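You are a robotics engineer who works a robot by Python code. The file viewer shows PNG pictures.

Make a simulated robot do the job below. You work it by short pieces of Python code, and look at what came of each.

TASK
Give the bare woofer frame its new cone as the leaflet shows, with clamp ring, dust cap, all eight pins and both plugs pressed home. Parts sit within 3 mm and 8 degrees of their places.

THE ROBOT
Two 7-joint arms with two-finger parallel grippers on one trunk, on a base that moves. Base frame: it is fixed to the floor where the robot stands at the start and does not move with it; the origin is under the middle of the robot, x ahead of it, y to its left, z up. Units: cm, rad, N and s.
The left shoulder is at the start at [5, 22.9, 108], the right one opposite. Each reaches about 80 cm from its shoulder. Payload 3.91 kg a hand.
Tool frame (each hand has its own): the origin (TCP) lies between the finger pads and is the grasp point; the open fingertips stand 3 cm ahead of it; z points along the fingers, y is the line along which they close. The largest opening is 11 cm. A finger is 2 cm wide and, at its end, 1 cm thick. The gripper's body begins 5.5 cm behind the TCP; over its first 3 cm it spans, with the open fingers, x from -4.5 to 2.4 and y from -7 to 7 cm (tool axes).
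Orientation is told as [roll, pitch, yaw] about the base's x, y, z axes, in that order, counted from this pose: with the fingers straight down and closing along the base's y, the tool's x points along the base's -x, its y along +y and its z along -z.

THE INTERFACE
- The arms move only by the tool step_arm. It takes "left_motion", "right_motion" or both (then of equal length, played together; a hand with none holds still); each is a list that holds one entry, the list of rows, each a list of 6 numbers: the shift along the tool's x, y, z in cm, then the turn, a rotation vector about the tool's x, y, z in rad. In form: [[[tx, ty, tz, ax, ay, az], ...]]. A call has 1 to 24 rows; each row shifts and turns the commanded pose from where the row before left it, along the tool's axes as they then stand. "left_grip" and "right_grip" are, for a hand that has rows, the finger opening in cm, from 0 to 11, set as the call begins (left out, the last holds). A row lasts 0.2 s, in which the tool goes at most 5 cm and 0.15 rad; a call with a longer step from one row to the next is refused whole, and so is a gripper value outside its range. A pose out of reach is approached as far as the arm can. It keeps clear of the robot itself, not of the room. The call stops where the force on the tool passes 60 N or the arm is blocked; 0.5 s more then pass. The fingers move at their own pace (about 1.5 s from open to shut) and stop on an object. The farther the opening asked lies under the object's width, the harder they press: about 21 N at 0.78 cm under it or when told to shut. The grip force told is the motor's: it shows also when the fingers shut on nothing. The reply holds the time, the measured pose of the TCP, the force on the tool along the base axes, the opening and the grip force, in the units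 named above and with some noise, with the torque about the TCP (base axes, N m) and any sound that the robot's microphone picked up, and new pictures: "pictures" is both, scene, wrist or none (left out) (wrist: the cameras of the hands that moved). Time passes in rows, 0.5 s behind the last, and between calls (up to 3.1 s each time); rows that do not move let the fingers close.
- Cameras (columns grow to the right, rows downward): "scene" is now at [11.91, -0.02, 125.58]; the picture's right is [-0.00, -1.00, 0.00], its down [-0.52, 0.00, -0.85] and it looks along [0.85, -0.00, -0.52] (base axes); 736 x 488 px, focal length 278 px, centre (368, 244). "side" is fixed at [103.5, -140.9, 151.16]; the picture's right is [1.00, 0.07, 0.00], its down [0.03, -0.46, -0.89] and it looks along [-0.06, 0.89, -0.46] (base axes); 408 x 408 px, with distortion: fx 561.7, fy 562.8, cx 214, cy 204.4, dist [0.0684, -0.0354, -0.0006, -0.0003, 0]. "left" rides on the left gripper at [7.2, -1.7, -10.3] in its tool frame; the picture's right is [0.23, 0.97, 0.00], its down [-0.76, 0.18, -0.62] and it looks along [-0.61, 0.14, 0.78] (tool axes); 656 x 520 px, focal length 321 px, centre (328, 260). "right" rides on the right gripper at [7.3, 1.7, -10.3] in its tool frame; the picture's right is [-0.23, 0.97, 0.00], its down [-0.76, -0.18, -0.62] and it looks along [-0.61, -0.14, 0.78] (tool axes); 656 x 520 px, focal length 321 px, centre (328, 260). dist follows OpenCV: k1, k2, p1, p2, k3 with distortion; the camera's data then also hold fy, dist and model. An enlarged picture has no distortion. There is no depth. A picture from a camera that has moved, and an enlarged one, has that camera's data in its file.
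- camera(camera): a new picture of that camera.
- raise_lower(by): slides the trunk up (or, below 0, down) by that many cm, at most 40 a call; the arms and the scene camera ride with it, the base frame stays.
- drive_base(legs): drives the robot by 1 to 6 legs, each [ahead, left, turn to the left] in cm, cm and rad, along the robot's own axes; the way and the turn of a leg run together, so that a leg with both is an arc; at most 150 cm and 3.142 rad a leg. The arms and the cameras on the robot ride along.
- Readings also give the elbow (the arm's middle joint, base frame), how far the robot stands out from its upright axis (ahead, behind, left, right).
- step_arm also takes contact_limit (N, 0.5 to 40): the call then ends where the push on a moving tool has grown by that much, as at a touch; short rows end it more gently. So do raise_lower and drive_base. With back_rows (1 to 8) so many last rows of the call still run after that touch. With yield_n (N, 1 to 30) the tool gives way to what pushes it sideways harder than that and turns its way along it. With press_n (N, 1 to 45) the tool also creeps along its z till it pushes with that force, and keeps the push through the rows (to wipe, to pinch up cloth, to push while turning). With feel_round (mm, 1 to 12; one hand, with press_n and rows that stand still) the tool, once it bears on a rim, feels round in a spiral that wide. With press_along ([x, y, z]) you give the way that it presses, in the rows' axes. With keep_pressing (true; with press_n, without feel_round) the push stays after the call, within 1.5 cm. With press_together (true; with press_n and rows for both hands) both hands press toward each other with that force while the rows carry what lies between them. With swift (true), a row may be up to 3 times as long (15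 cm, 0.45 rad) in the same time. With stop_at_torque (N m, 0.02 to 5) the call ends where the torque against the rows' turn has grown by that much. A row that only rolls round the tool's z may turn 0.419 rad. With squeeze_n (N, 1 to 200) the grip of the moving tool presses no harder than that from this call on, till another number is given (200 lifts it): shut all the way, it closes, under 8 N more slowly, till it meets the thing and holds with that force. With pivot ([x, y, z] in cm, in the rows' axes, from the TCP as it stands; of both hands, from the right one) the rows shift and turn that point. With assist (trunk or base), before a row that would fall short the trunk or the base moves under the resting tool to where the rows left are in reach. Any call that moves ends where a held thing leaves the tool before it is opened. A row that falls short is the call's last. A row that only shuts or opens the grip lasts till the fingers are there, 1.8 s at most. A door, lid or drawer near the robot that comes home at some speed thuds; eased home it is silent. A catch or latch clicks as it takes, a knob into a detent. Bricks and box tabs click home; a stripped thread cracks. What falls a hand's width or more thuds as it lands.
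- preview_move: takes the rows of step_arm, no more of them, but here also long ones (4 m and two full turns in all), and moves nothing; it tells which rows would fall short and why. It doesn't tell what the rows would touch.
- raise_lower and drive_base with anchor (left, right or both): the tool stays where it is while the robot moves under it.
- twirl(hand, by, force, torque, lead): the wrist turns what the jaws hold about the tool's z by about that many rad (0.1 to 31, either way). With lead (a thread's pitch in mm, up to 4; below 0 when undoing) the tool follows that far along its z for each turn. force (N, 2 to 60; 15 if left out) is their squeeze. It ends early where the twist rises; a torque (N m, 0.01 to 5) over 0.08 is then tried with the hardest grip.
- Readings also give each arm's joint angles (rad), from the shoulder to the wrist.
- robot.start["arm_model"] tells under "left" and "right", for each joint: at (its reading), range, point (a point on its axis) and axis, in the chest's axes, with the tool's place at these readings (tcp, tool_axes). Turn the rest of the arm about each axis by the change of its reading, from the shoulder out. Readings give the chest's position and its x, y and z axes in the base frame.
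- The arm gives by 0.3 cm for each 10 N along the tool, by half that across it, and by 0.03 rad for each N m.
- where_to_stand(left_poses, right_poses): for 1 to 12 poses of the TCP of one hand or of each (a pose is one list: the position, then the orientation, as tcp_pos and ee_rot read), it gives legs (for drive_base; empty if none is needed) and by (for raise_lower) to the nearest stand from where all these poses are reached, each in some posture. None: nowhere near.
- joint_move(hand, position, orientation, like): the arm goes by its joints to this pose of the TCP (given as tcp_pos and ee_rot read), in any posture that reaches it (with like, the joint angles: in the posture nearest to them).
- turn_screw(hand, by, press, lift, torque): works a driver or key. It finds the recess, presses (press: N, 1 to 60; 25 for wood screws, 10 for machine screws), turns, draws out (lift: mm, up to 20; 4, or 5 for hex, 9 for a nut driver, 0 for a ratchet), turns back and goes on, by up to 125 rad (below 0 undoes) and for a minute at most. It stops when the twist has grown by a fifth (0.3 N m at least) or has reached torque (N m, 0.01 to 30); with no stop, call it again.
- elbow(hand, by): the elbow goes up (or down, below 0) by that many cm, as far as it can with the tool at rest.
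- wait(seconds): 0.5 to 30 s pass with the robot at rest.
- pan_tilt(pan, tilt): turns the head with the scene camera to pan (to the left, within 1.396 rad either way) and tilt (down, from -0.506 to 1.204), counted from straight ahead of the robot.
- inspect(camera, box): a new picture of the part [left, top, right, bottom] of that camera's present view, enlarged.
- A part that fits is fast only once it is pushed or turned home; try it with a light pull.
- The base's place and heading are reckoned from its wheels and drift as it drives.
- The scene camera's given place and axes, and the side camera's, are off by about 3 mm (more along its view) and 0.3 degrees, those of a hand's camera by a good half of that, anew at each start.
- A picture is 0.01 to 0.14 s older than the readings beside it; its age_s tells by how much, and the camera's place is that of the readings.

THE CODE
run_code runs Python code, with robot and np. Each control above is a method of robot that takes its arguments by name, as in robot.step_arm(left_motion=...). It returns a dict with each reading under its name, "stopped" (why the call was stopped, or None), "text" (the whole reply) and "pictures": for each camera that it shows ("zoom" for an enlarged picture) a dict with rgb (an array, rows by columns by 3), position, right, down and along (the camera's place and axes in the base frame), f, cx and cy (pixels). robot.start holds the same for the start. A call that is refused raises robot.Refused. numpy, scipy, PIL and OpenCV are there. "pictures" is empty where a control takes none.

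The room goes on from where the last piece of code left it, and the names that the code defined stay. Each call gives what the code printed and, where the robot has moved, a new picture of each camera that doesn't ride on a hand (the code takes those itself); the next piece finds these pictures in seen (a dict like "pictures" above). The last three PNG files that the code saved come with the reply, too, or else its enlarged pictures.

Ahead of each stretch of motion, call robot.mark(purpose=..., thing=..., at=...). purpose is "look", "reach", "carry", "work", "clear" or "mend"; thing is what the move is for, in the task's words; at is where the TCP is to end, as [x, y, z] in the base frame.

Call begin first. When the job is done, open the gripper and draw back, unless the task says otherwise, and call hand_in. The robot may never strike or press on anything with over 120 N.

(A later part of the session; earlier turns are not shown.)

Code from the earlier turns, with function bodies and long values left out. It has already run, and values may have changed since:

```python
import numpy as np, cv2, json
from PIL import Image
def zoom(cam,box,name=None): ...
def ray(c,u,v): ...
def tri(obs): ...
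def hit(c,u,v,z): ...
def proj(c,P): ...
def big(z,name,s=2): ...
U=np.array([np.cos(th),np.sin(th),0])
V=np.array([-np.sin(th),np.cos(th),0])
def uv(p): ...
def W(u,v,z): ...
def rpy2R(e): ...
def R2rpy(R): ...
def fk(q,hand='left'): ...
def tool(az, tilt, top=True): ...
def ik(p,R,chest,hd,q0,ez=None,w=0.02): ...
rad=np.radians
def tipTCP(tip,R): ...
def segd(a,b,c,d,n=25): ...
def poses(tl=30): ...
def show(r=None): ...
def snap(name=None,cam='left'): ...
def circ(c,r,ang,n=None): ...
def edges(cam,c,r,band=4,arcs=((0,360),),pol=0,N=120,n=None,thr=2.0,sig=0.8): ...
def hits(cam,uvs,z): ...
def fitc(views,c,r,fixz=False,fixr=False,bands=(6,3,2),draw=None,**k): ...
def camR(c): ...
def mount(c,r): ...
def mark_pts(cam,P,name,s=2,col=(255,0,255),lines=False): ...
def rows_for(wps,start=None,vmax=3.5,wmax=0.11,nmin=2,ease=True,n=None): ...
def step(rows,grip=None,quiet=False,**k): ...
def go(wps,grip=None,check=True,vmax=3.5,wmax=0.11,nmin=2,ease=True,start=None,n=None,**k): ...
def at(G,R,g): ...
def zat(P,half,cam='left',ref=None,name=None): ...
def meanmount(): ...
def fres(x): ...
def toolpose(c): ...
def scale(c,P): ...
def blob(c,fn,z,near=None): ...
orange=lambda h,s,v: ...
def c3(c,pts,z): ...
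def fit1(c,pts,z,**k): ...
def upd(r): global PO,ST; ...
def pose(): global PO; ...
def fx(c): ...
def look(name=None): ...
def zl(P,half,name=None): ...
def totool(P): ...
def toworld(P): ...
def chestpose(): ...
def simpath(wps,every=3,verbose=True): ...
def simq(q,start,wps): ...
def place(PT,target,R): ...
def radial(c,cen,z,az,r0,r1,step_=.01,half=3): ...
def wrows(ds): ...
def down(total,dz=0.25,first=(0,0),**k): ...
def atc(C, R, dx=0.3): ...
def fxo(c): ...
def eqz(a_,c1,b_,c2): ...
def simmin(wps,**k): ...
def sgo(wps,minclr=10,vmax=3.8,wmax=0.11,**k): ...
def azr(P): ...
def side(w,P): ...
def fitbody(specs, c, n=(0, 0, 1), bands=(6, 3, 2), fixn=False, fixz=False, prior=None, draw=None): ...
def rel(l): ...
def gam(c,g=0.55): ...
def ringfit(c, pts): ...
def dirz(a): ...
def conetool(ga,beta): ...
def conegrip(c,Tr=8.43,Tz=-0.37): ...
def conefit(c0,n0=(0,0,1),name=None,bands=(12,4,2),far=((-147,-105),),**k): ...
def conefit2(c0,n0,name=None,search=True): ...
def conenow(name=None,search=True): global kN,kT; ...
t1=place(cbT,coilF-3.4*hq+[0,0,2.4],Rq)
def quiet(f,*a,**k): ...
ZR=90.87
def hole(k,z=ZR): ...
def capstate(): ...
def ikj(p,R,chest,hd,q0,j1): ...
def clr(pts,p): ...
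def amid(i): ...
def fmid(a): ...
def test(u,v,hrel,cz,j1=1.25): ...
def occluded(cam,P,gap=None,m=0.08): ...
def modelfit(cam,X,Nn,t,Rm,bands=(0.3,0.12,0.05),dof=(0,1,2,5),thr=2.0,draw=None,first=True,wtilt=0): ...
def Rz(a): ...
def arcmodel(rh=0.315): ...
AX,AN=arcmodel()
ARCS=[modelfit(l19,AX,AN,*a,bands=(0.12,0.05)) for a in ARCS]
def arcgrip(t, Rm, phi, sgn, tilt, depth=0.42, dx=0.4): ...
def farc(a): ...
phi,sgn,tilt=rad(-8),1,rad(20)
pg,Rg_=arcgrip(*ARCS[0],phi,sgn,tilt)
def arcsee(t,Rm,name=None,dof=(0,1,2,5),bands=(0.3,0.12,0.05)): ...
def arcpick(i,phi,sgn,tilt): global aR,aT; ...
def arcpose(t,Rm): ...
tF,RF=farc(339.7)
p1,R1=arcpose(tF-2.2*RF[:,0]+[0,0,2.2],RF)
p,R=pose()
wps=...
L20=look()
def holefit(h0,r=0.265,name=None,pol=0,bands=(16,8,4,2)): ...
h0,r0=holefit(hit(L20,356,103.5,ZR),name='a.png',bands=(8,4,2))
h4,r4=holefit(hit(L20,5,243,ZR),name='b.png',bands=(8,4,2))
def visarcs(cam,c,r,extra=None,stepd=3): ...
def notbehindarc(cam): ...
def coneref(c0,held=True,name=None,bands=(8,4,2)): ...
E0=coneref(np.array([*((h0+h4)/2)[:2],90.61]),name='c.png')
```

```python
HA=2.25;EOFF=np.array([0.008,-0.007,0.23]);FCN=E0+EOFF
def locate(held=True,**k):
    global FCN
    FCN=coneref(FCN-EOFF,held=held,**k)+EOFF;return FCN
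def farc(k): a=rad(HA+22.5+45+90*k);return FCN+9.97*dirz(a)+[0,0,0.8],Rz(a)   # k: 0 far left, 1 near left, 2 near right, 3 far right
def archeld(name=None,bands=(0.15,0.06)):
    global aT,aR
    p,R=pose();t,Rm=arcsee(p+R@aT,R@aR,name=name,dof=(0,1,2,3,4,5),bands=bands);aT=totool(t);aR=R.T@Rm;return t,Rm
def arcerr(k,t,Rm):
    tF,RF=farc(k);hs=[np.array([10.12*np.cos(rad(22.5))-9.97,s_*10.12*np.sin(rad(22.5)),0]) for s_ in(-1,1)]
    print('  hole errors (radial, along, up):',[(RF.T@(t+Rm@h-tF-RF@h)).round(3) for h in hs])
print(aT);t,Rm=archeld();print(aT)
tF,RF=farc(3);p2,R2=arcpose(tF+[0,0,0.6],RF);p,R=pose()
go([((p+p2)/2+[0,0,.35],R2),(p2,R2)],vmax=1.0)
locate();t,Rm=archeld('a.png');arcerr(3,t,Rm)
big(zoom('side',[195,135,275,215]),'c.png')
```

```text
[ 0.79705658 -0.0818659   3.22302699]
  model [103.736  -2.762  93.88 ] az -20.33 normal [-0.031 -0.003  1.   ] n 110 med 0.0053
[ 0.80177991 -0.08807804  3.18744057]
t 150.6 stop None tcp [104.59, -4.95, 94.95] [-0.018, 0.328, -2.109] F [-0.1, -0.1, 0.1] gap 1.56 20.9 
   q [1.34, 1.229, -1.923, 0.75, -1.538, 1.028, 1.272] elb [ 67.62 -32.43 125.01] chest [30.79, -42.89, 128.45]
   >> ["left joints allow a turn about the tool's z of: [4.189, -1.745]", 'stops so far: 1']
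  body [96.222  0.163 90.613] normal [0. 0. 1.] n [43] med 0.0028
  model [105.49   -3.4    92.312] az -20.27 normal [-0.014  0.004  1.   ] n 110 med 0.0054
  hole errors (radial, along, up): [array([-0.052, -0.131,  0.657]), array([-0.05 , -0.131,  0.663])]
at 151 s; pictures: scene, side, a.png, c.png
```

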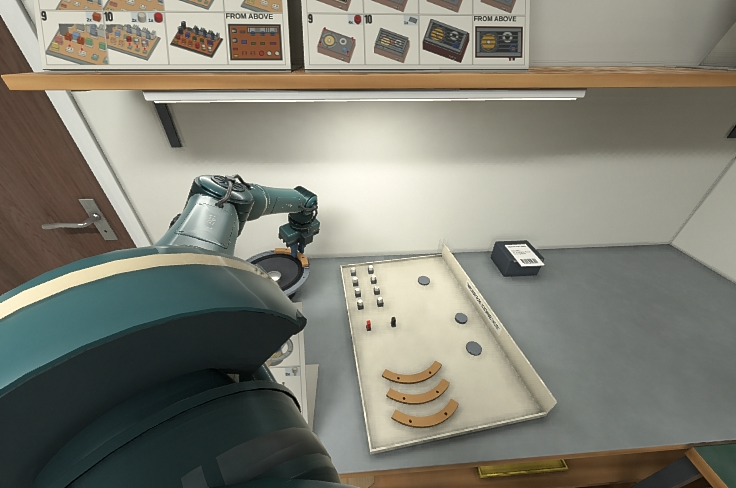

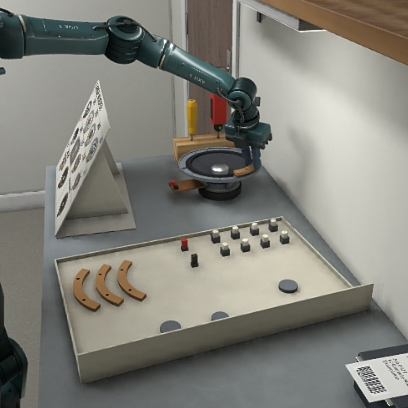

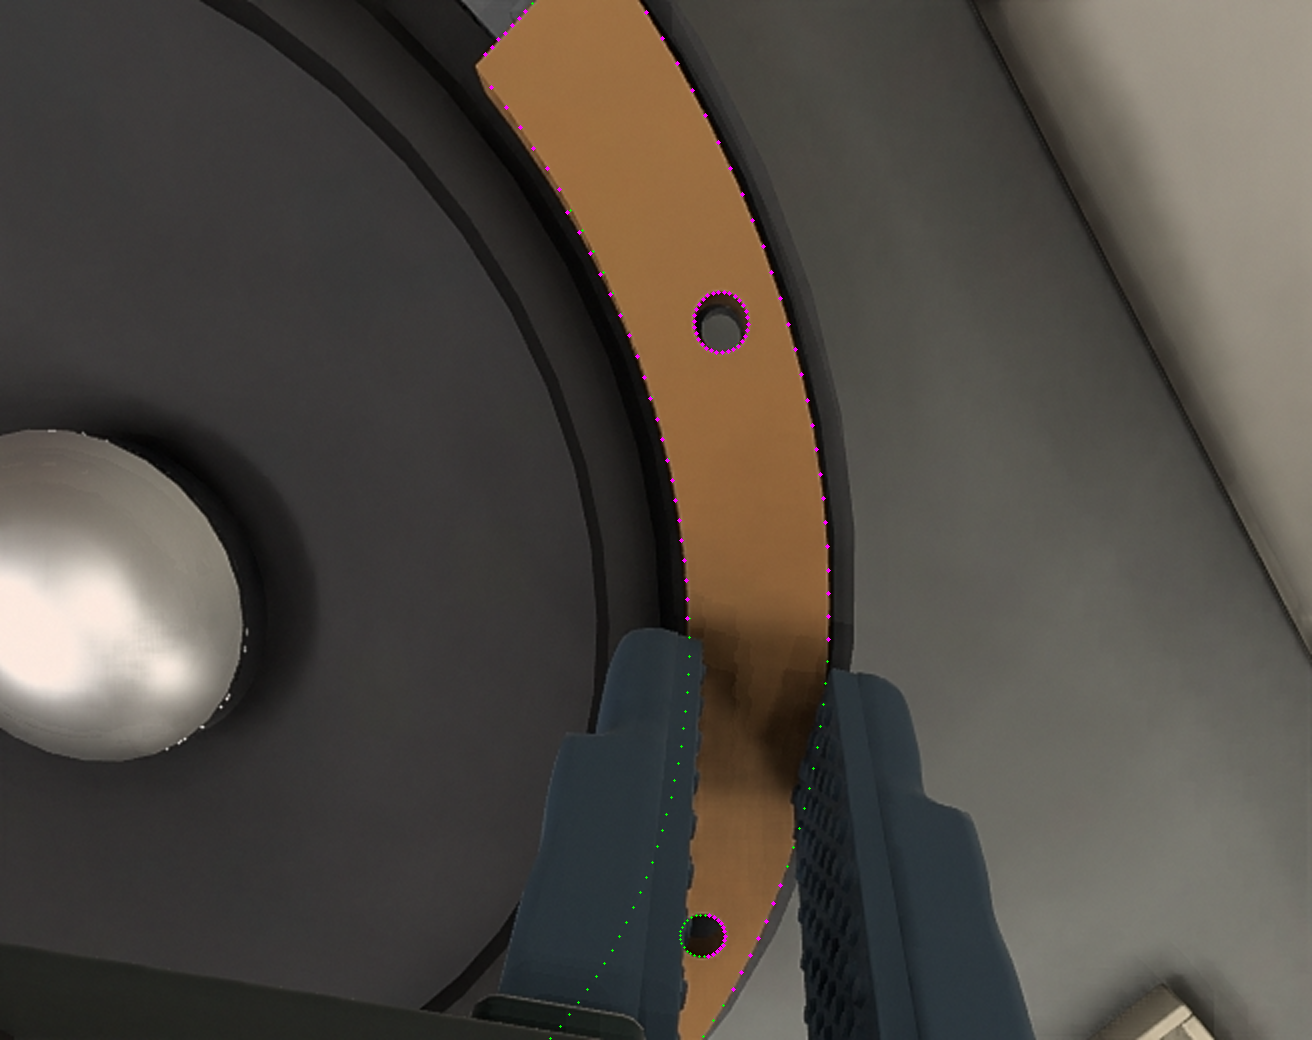

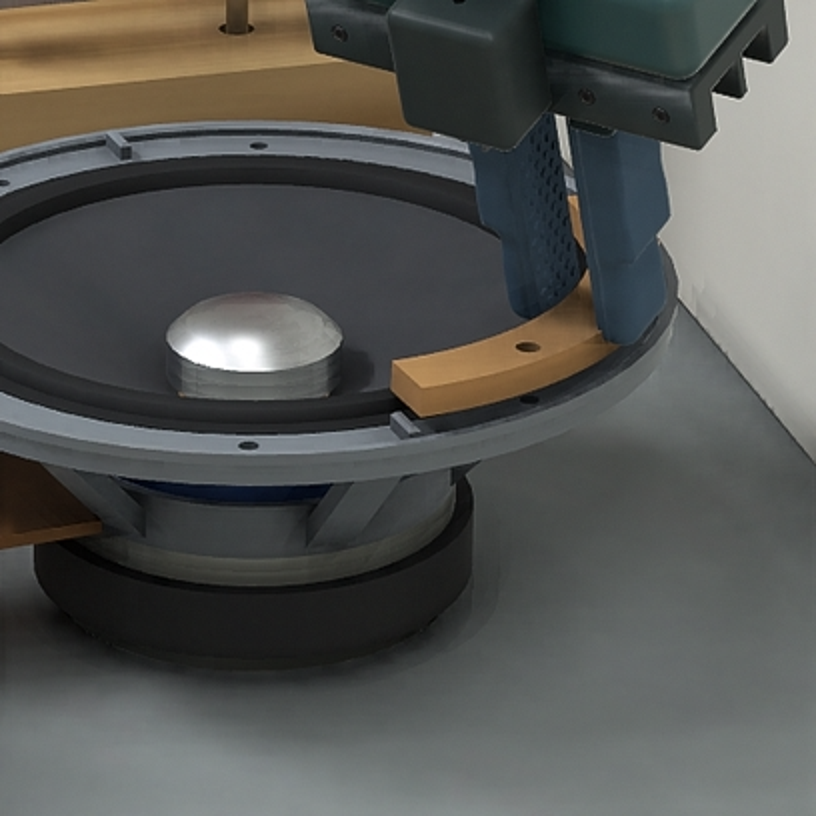

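```python
locate(name='a.png',bands=(10,5,2))
def hole(k,dz=0): return FCN+10.12*dirz(rad(HA+45*k))+[0,0,dz]
v=gam(zl(hole(0),1.2));mark_pts(v,np.vstack([circ(hole(0),.265,np.radians(np.arange(0,360,10))),circ(hole(0,-.6),.265,np.radians(np.arange(0,360,20)))]),'b.png')
```

```text
body [96.226  0.154 90.649] normal [0. 0. 1.] n [44] med 0.004
at 151 s; pictures: a.png, b.png
```

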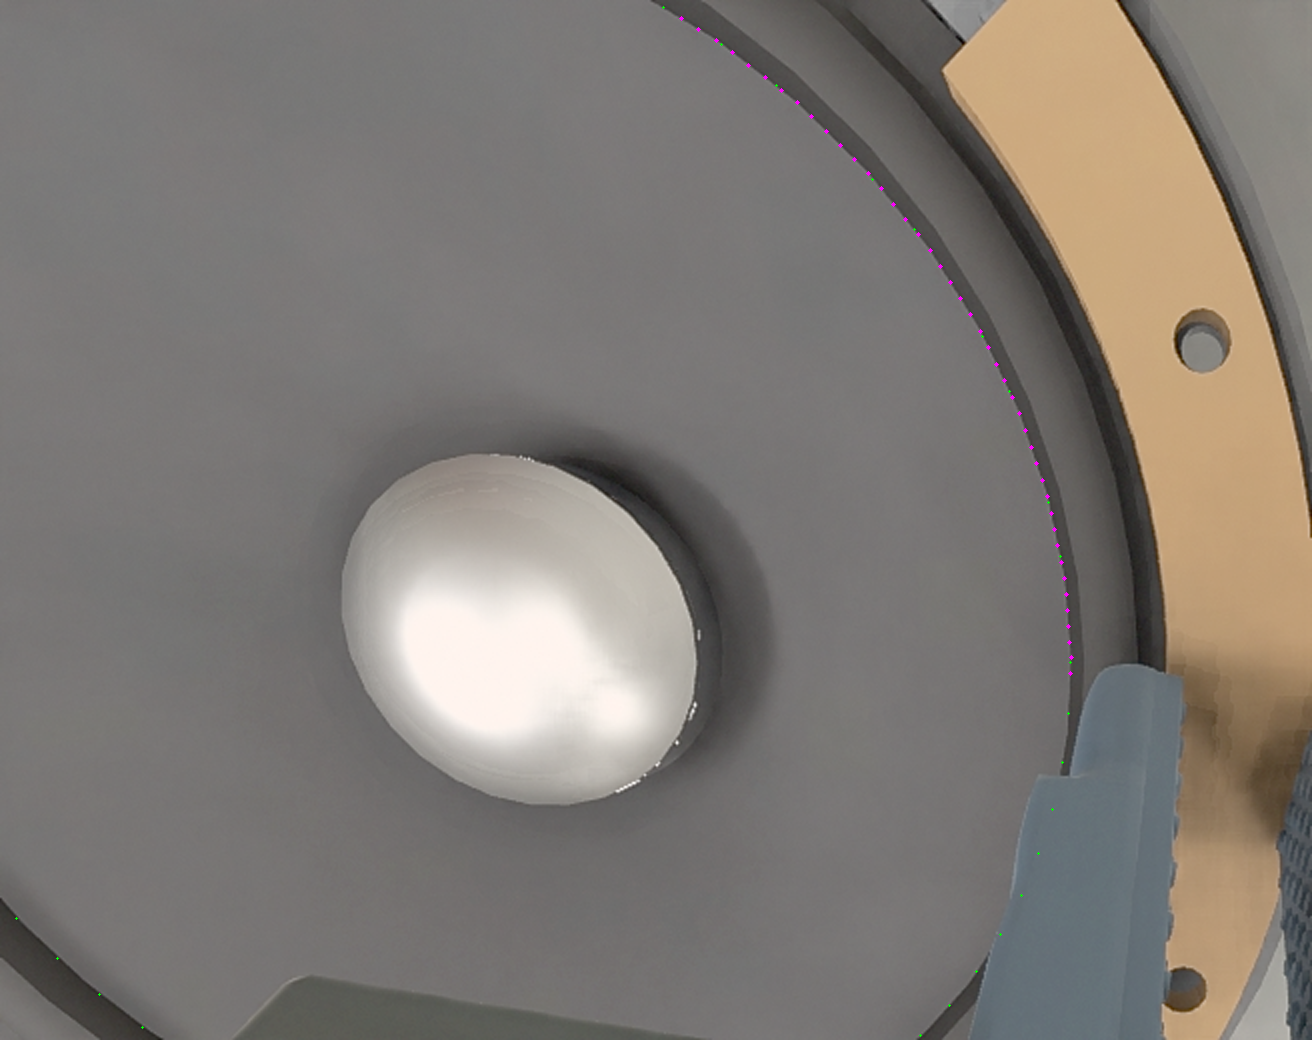

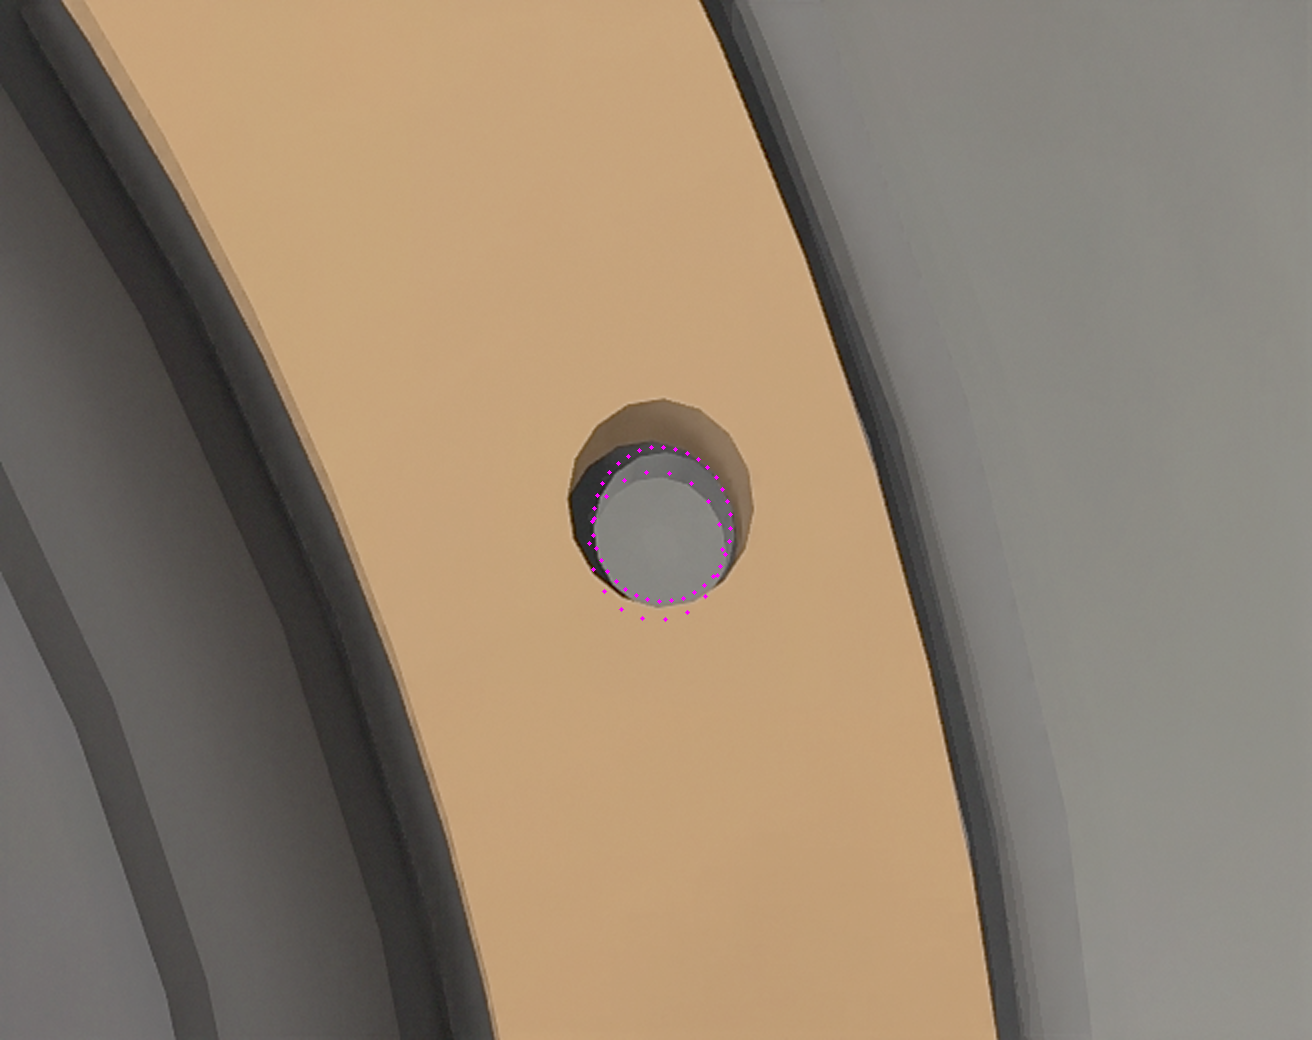

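```python
def arcdown(k,t,extra=0.4,along=0.0):
    tF,RF=farc(k);d=tF-t+along*RF[:,1];h=-d[2]
    n=int(np.ceil((h+extra-0.08)/0.15))
    step(wrows([[d[0],d[1],-0.08]]+[[0,0,-(h+extra-0.08)/n]]*n),contact_limit=2.5)
    locate();t,Rm=archeld('a.png');arcerr(k,t,Rm);return t,Rm
t,Rm=arcdown(3,t,along=-0.015)
big(zoom('side',[195,135,275,215]),'c.png')
```

```text
t 152.6 stop stopped in row 7 (left hand): the force on the tool changed by as much as was asked; the commanded pose now lies on the row's line, as far along as the tool got tcp [104.73, -5.12, 94.55] [-0.021, 0.327, -2.107] F [0.4, 0.8, 0.1] gap 1.56 21.0 
   q [1.318, 1.213, -1.918, 0.723, -1.518, 1.018, 1.257] elb [ 67.65 -33.1  124.91] chest [30.78, -42.9, 128.44]
   >> ["left joints allow a turn about the tool's z of: [4.189, -1.745]", 'stops so far: 1', "stopped in row 7 (left hand): the force on the tool changed by as much as was asked; the commanded pose now lies on the row's line, as far along as the tool got"]
  body [96.172  0.038 90.761] normal [0. 0. 1.] n [42] med 0.0042
  model [105.502  -3.388  91.887] az -20.13 normal [-0.024 -0.008  1.   ] n 109 med 0.005
  hole errors (radial, along, up): [array([-0.031,  0.019,  0.023]), array([-0.05 ,  0.018,  0.146])]
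at 153 s; pictures: scene, side, a.png, c.png
```

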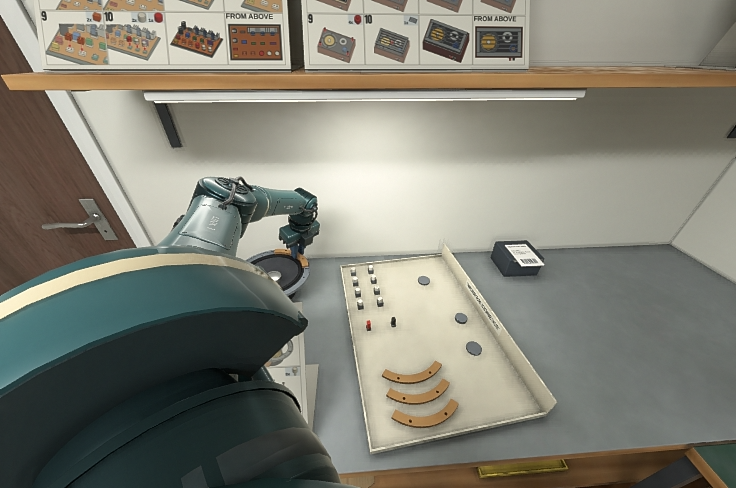

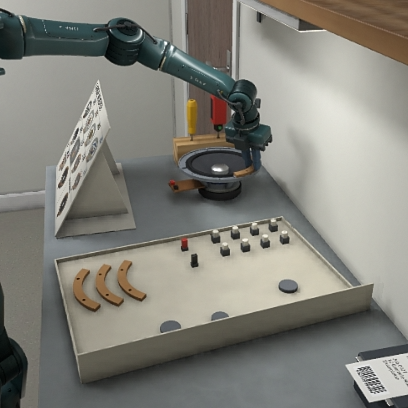

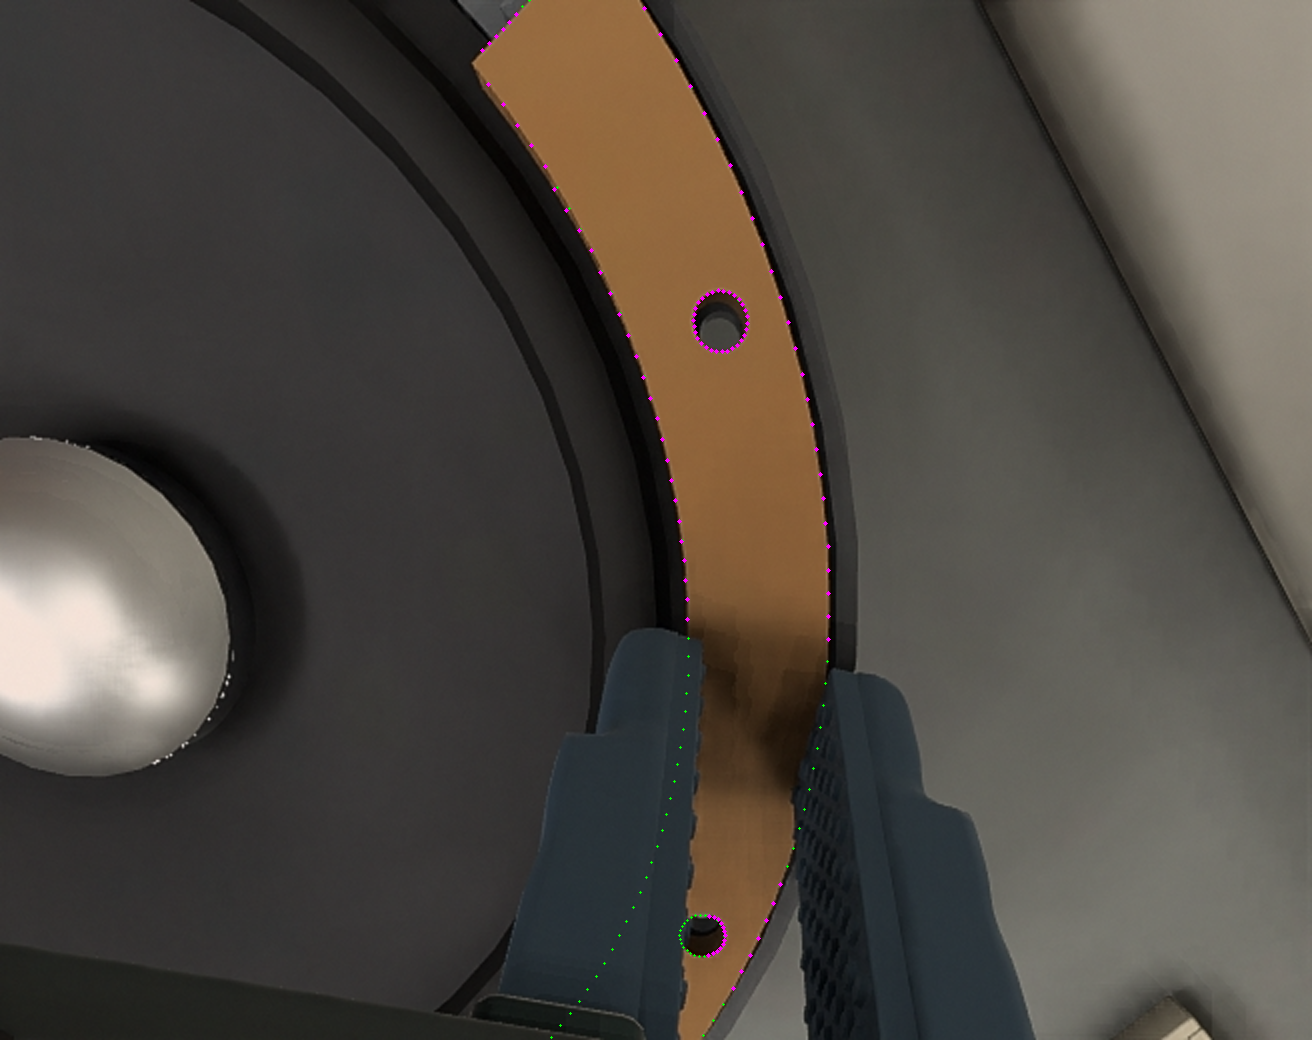

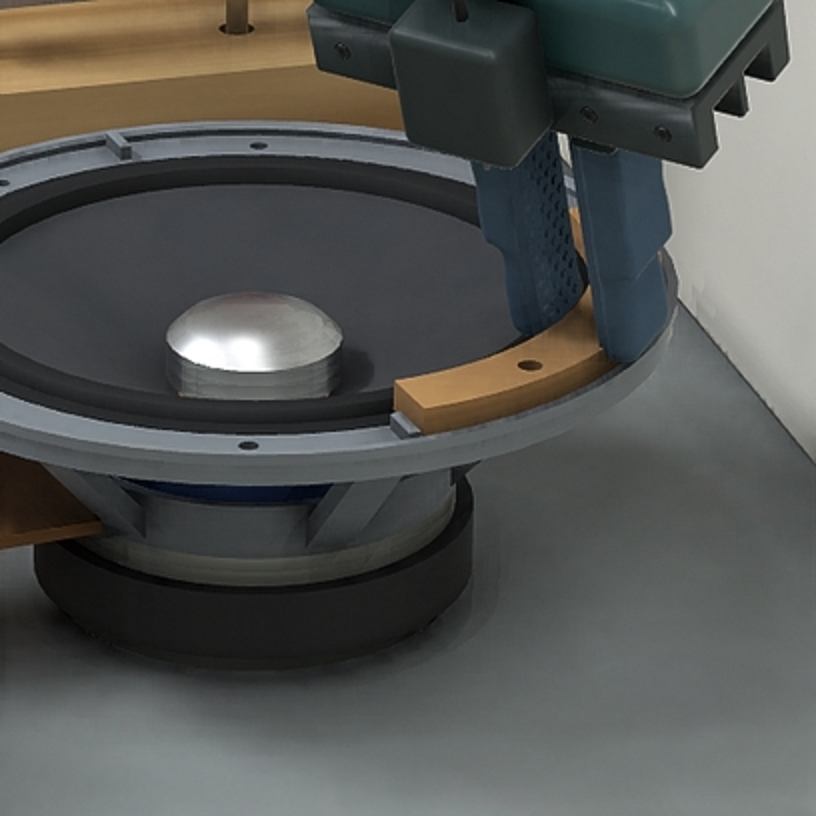

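```python
def arcrelease(k,up=4.0,name='a.png'):
    robot.mark(purpose='clear',thing='gasket arc',at=list(pose()[0]+[0,0,up]))
    step([[0]*6],grip=2.5,quiet=True)
    step(wrows([[0,0,.2*up],[0,0,.4*up],[0,0,.4*up]]),quiet=True)
    locate(held=False);t,Rm=arcsee(*farc(k),name=name,dof=(0,1,2,3,4,5));arcerr(k,t,Rm);return t,Rm
PL={};PL[3]=arcrelease(3)
big(zoom('side',[195,135,275,215]),'c.png')
```

```text
body [96.187  0.038 90.614] normal [0. 0. 1.] n [132] med 0.0034
  model [105.541  -3.407  91.692] az -20.16 normal [-0.046 -0.004  0.999] n 168 med 0.0055
  hole errors (radial, along, up): [array([-0.003,  0.009, -0.053]), array([-0.021,  0.007,  0.097])]
at 155 s; pictures: scene, side, a.png, c.png
```

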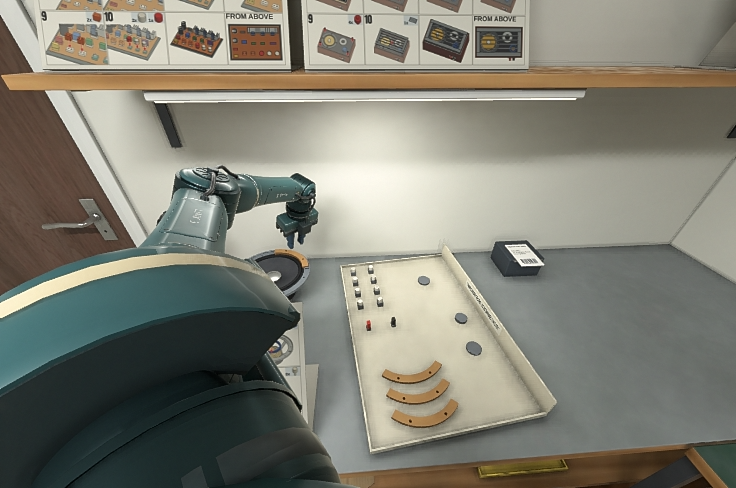

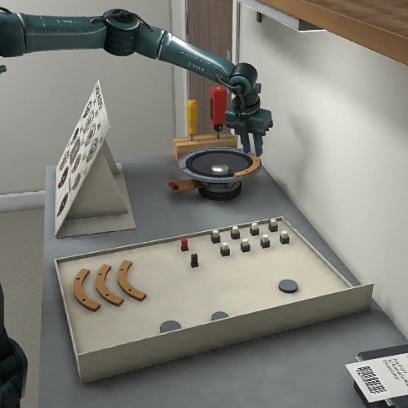

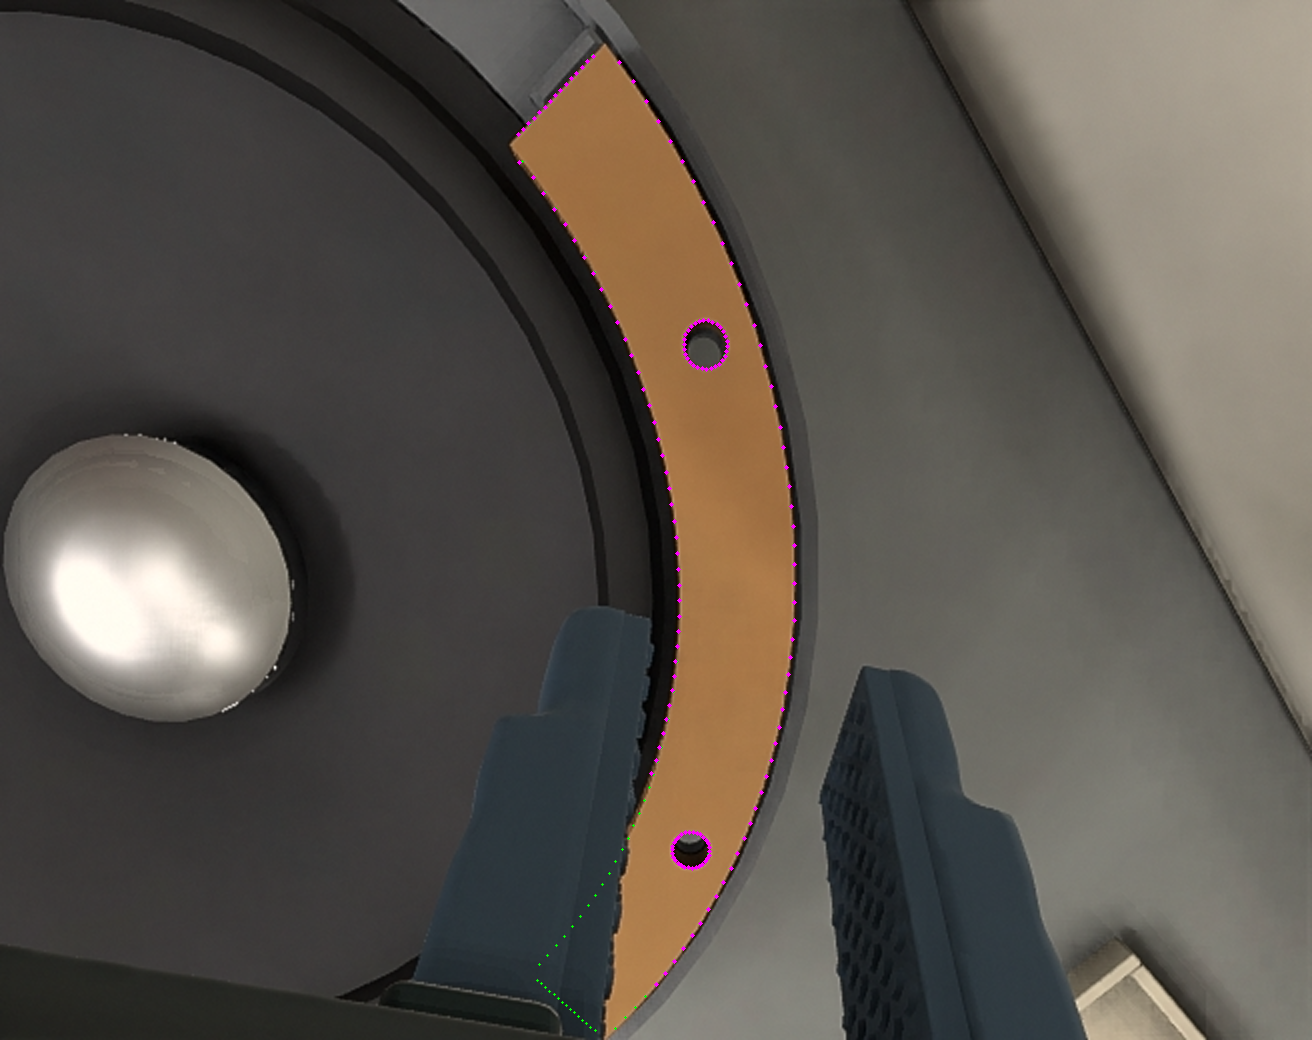

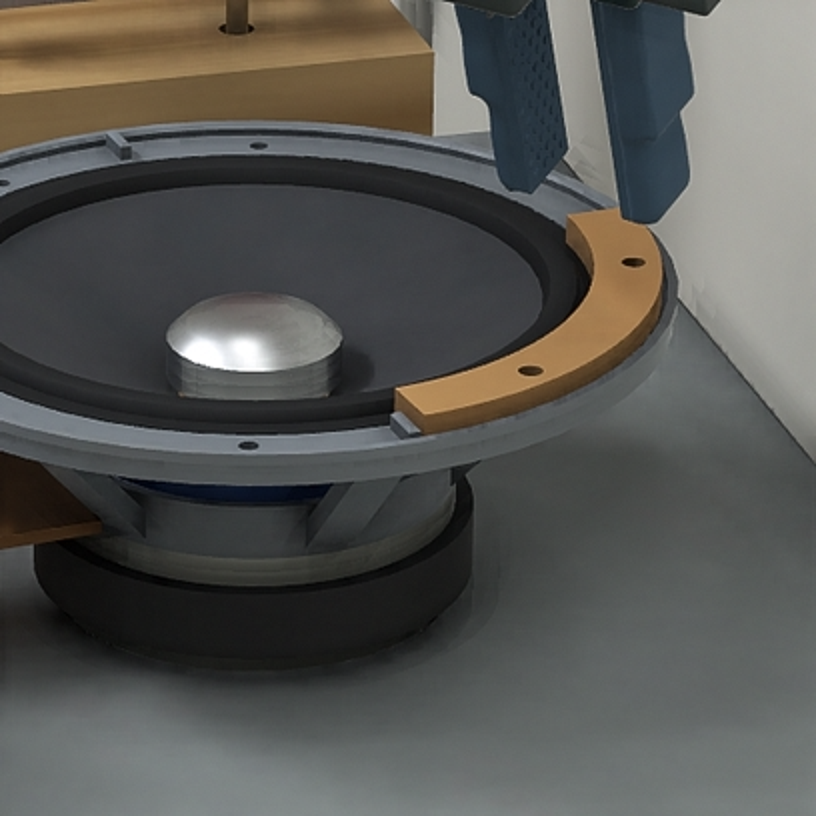

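```python
print(pose())
```

```text
(array([104.72137874,  -4.93470969,  98.42150648]), array([[ 0.48384275,  0.86289453,  0.14597677],
       [ 0.81404758, -0.5049888 ,  0.28690215],
       [ 0.32128293, -0.01998349, -0.94677238]]))
at 155 s; pictures: none, as the robot has not moved
```

```python
ref=look('l.png')
e=FCN+9.97*dirz(rad(22))+[0,0,0.6]
z=zl(e,2.0,'a.png')
s=zoom('side',[215,145,260,190],'b.png')
print(proj(s,e))
```

```text
[[376.7113899  114.65875938]]
at 155 s; pictures: l.png, a.png, b.png
```

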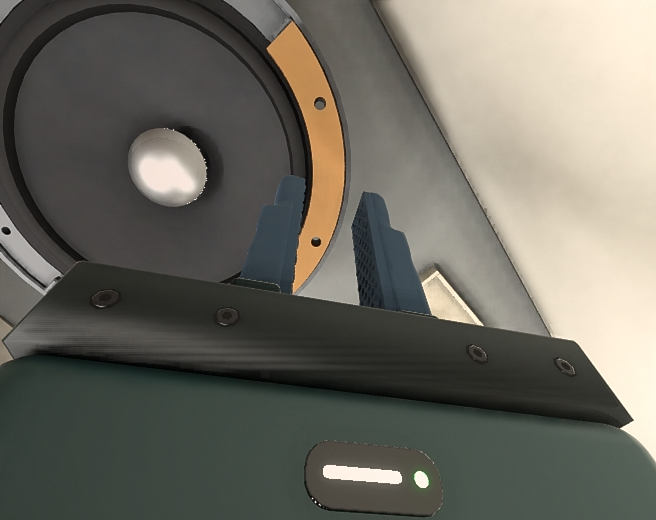

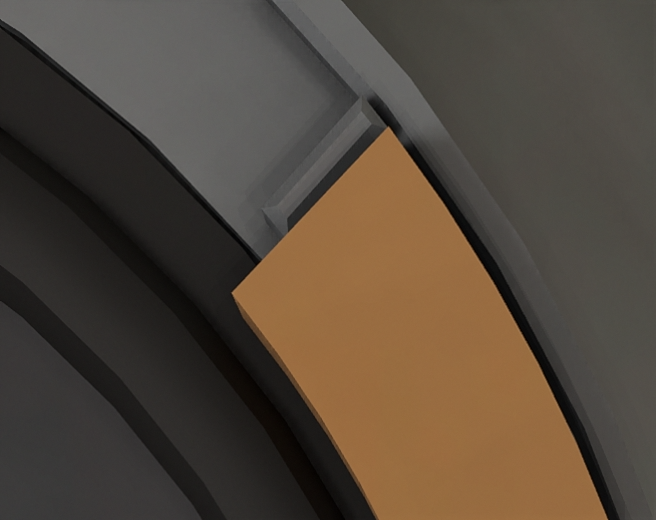

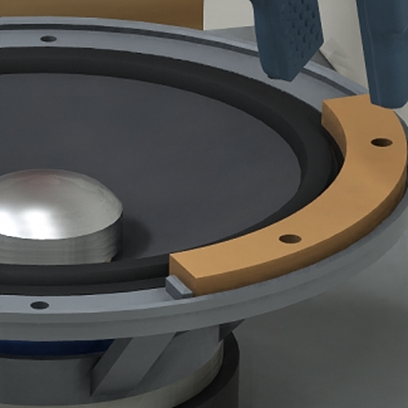

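```python
s=zoom('side',[228,148,268,188],'b.png')
big(s,'b.png')
z=zl(FCN+9.97*dirz(rad(-20))+[0,0,0.6],4.5,'a.png')
```

```text
at 155 s; pictures: b.png, a.png
```

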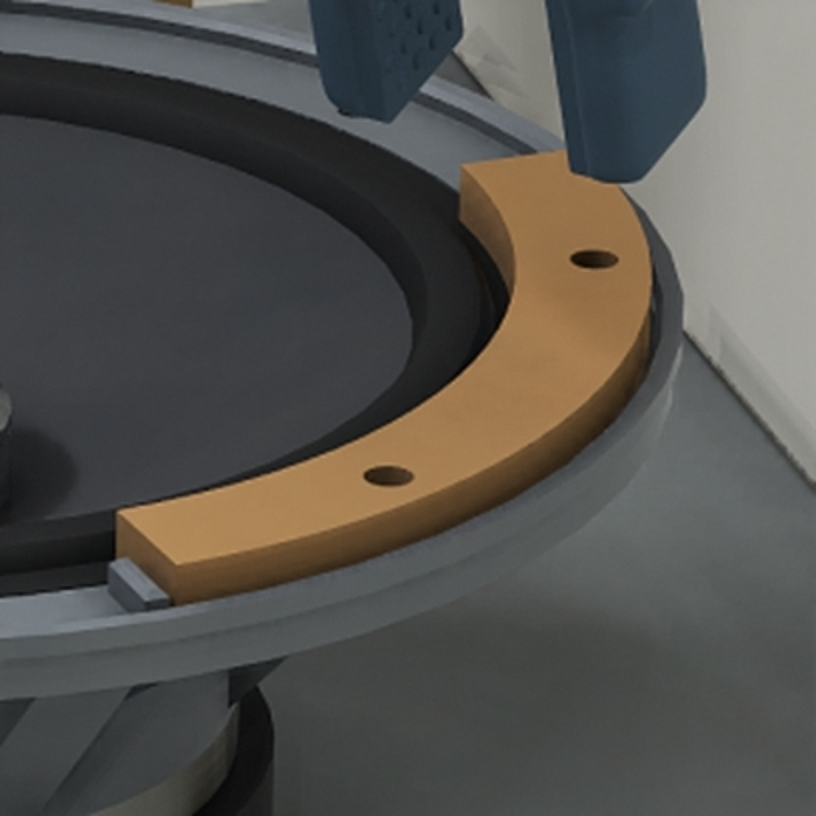

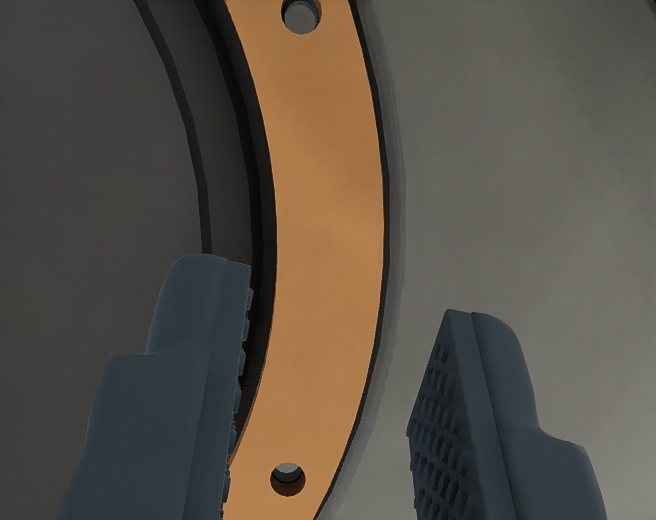

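```python
tF,RF=farc(3)
print(proj(s,tF))
t1,R1=modelfit(s,AX,AN,tF,RF,bands=(0.4,0.2,0.1),dof=(0,2),draw='a.png',first=False)
t2,R2=modelfit(s,AX,AN,t1,R1,bands=(0.15,0.08,0.05),dof=(0,2,3,4),draw='b.png',first=False)
```

```text
[[295.79056012 197.12751078]]
Traceback (most recent call last):
  File "code106", line 3, in <module>
    t1,R1=modelfit(s,AX,AN,tF,RF,bands=(0.4,0.2,0.1),dof=(0,2),draw='a.png',first=False)
          ~~~~~~~~^^^^^^^^^^^^^^^^^^^^^^^^^^^^^^^^^^^^^^^^^^^^^^^^^^^^^^^^^^^^^^^^^^^^^^
  File "code93", line 24, in modelfit
    vis=~occluded(cam,P,m=b+.05)
         ~~~~~~~~^^^^^^^^^^^^^^^
  File "code93", line 2, in occluded
    p,R=cam['tp'];gap=cam.get('gap',ST['left_finger_gap']) if gap is None else gap
        ~~~^^^^^^
KeyError: 'tp'
at 155 s; pictures: none, as the robot has not moved
```

```python
s=dict(s);s['tp']=pose()
t1,R1=modelfit(s,AX,AN,tF,RF,bands=(0.4,0.2,0.1),dof=(0,2),draw='a.png',first=False)
t2,R2=modelfit(s,AX,AN,t1,R1,bands=(0.15,0.08,0.05),dof=(0,2,3,4),draw='b.png',first=False)
```

```text
model [105.272  -3.42   91.528] az -20.25 normal [0. 0. 1.] n 92 med 0.0406
  model [105.272  -3.42   91.416] az -20.24 normal [ 0.049 -0.027  0.998] n 90 med 0.0188
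at 155 s; pictures: a.png, b.png
```

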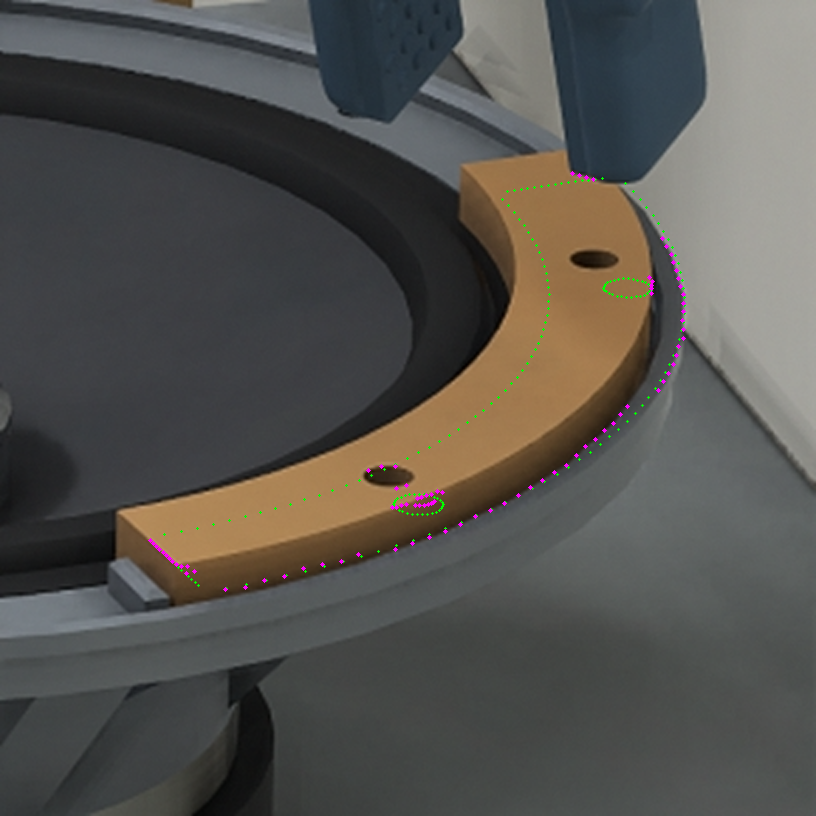

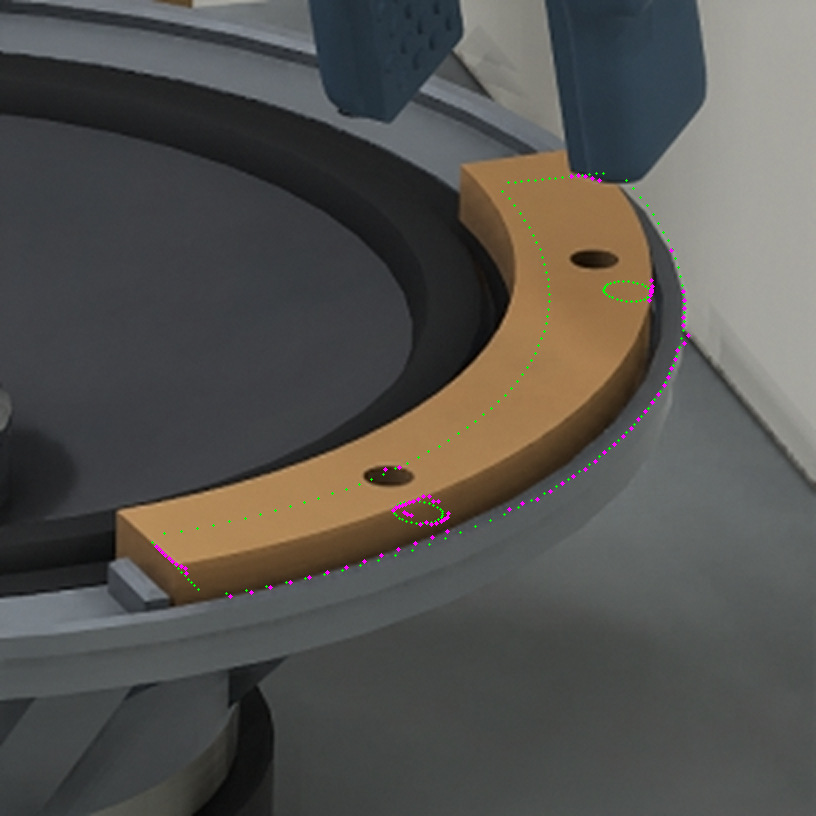

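```python
t0=np.array([105.272-0.47,-3.42,91.528+0.45])
t1,R1=modelfit(s,AX,AN,t0,RF,bands=(0.15,0.1),dof=(0,2),draw='a.png',first=False)
t2,R2=modelfit(s,AX,AN,t1,R1,bands=(0.12,0.08,0.05),dof=(0,2,3,4),draw='b.png',first=False)
```

```text
model [104.824  -3.42   91.893] az -20.25 normal [0. 0. 1.] n 194 med 0.0132
  model [104.825  -3.42   91.901] az -20.25 normal [ 0.002 -0.006  1.   ] n 195 med 0.0057
at 155 s; pictures: a.png, b.png
```

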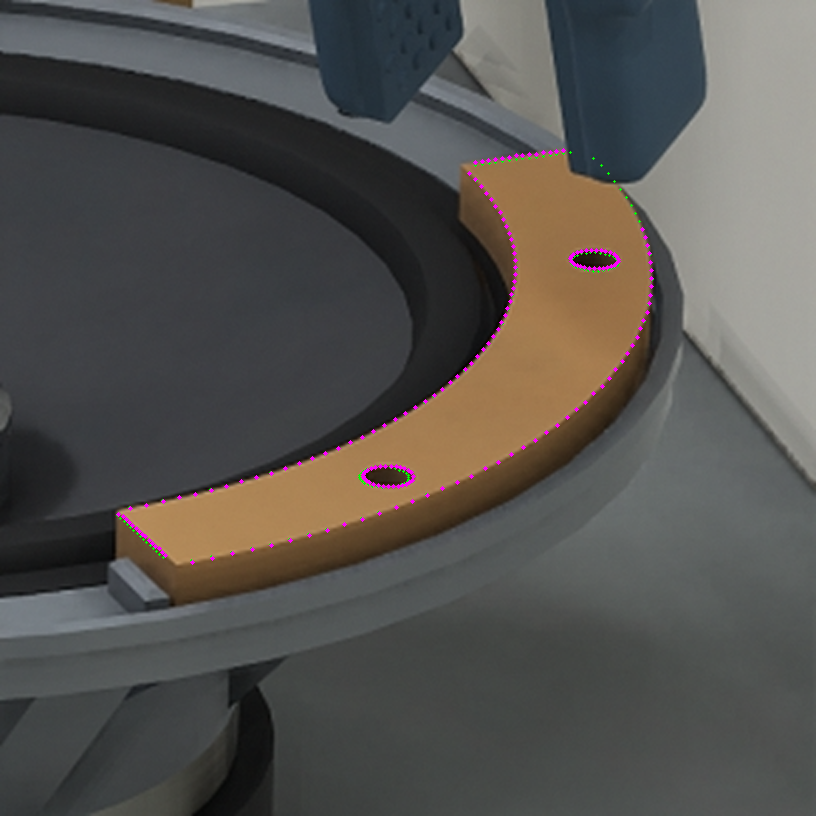

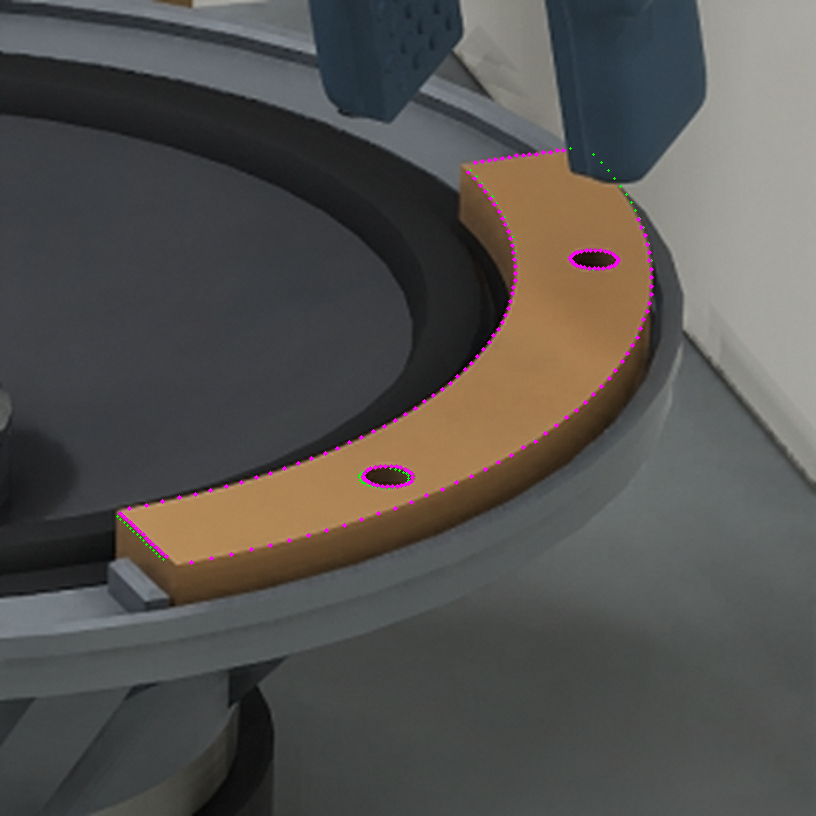

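```python
r=robot.camera(camera='scene');Image.fromarray(r['pictures']['scene']['rgb']).resize((1472,976),Image.BICUBIC).save('a.png')
r=robot.camera(camera='side');Image.fromarray(r['pictures']['side']['rgb']).resize((1020,1020),Image.BICUBIC).save('b.png')
print(robot.start['arm_model']['left'])
```

```text
{'at': [1.88112, 0.74438, -1.22941, 1.86698, -1.15733, 2.00992, -1.88478], 'range': [[-1.15192, 2.96706], [-0.40143, 2.56563], [-2.56563, 2.56563], [0.03491, 2.51327], [-2.86234, 2.86234], [-2.00713, 2.00713], [-3.00197, 3.00197]], 'point': [[5.0, 16.46, 0.0], [5.0, 22.9, 0.0], [11.51, 29.2, 2.09], [27.72, 42.52, 7.99], [32.04, 35.14, 12.81], [37.74, 17.59, 21.49], [37.74, 17.58, 15.99]], 'axis': [[0.0, -1.0, 0.0], [-0.3054, 0.0, 0.9522], [-0.7004, -0.6775, -0.2246], [0.5037, -0.2462, -0.8281], [-0.2792, 0.8607, -0.4257], [0.951, 0.3091, 0.0014], [-0.0015, 0.0002, 1.0]], 'slides': [False, False, False, False, False, False, False], 'tcp': [37.76, 17.58, 2.49], 'tool_axes': [[-1.0, -0.0002, -0.0015], [-0.0002, 1.0, -0.0002], [0.0015, -0.0002, -1.0]]}
at 155 s; pictures: a.png, b.png
```

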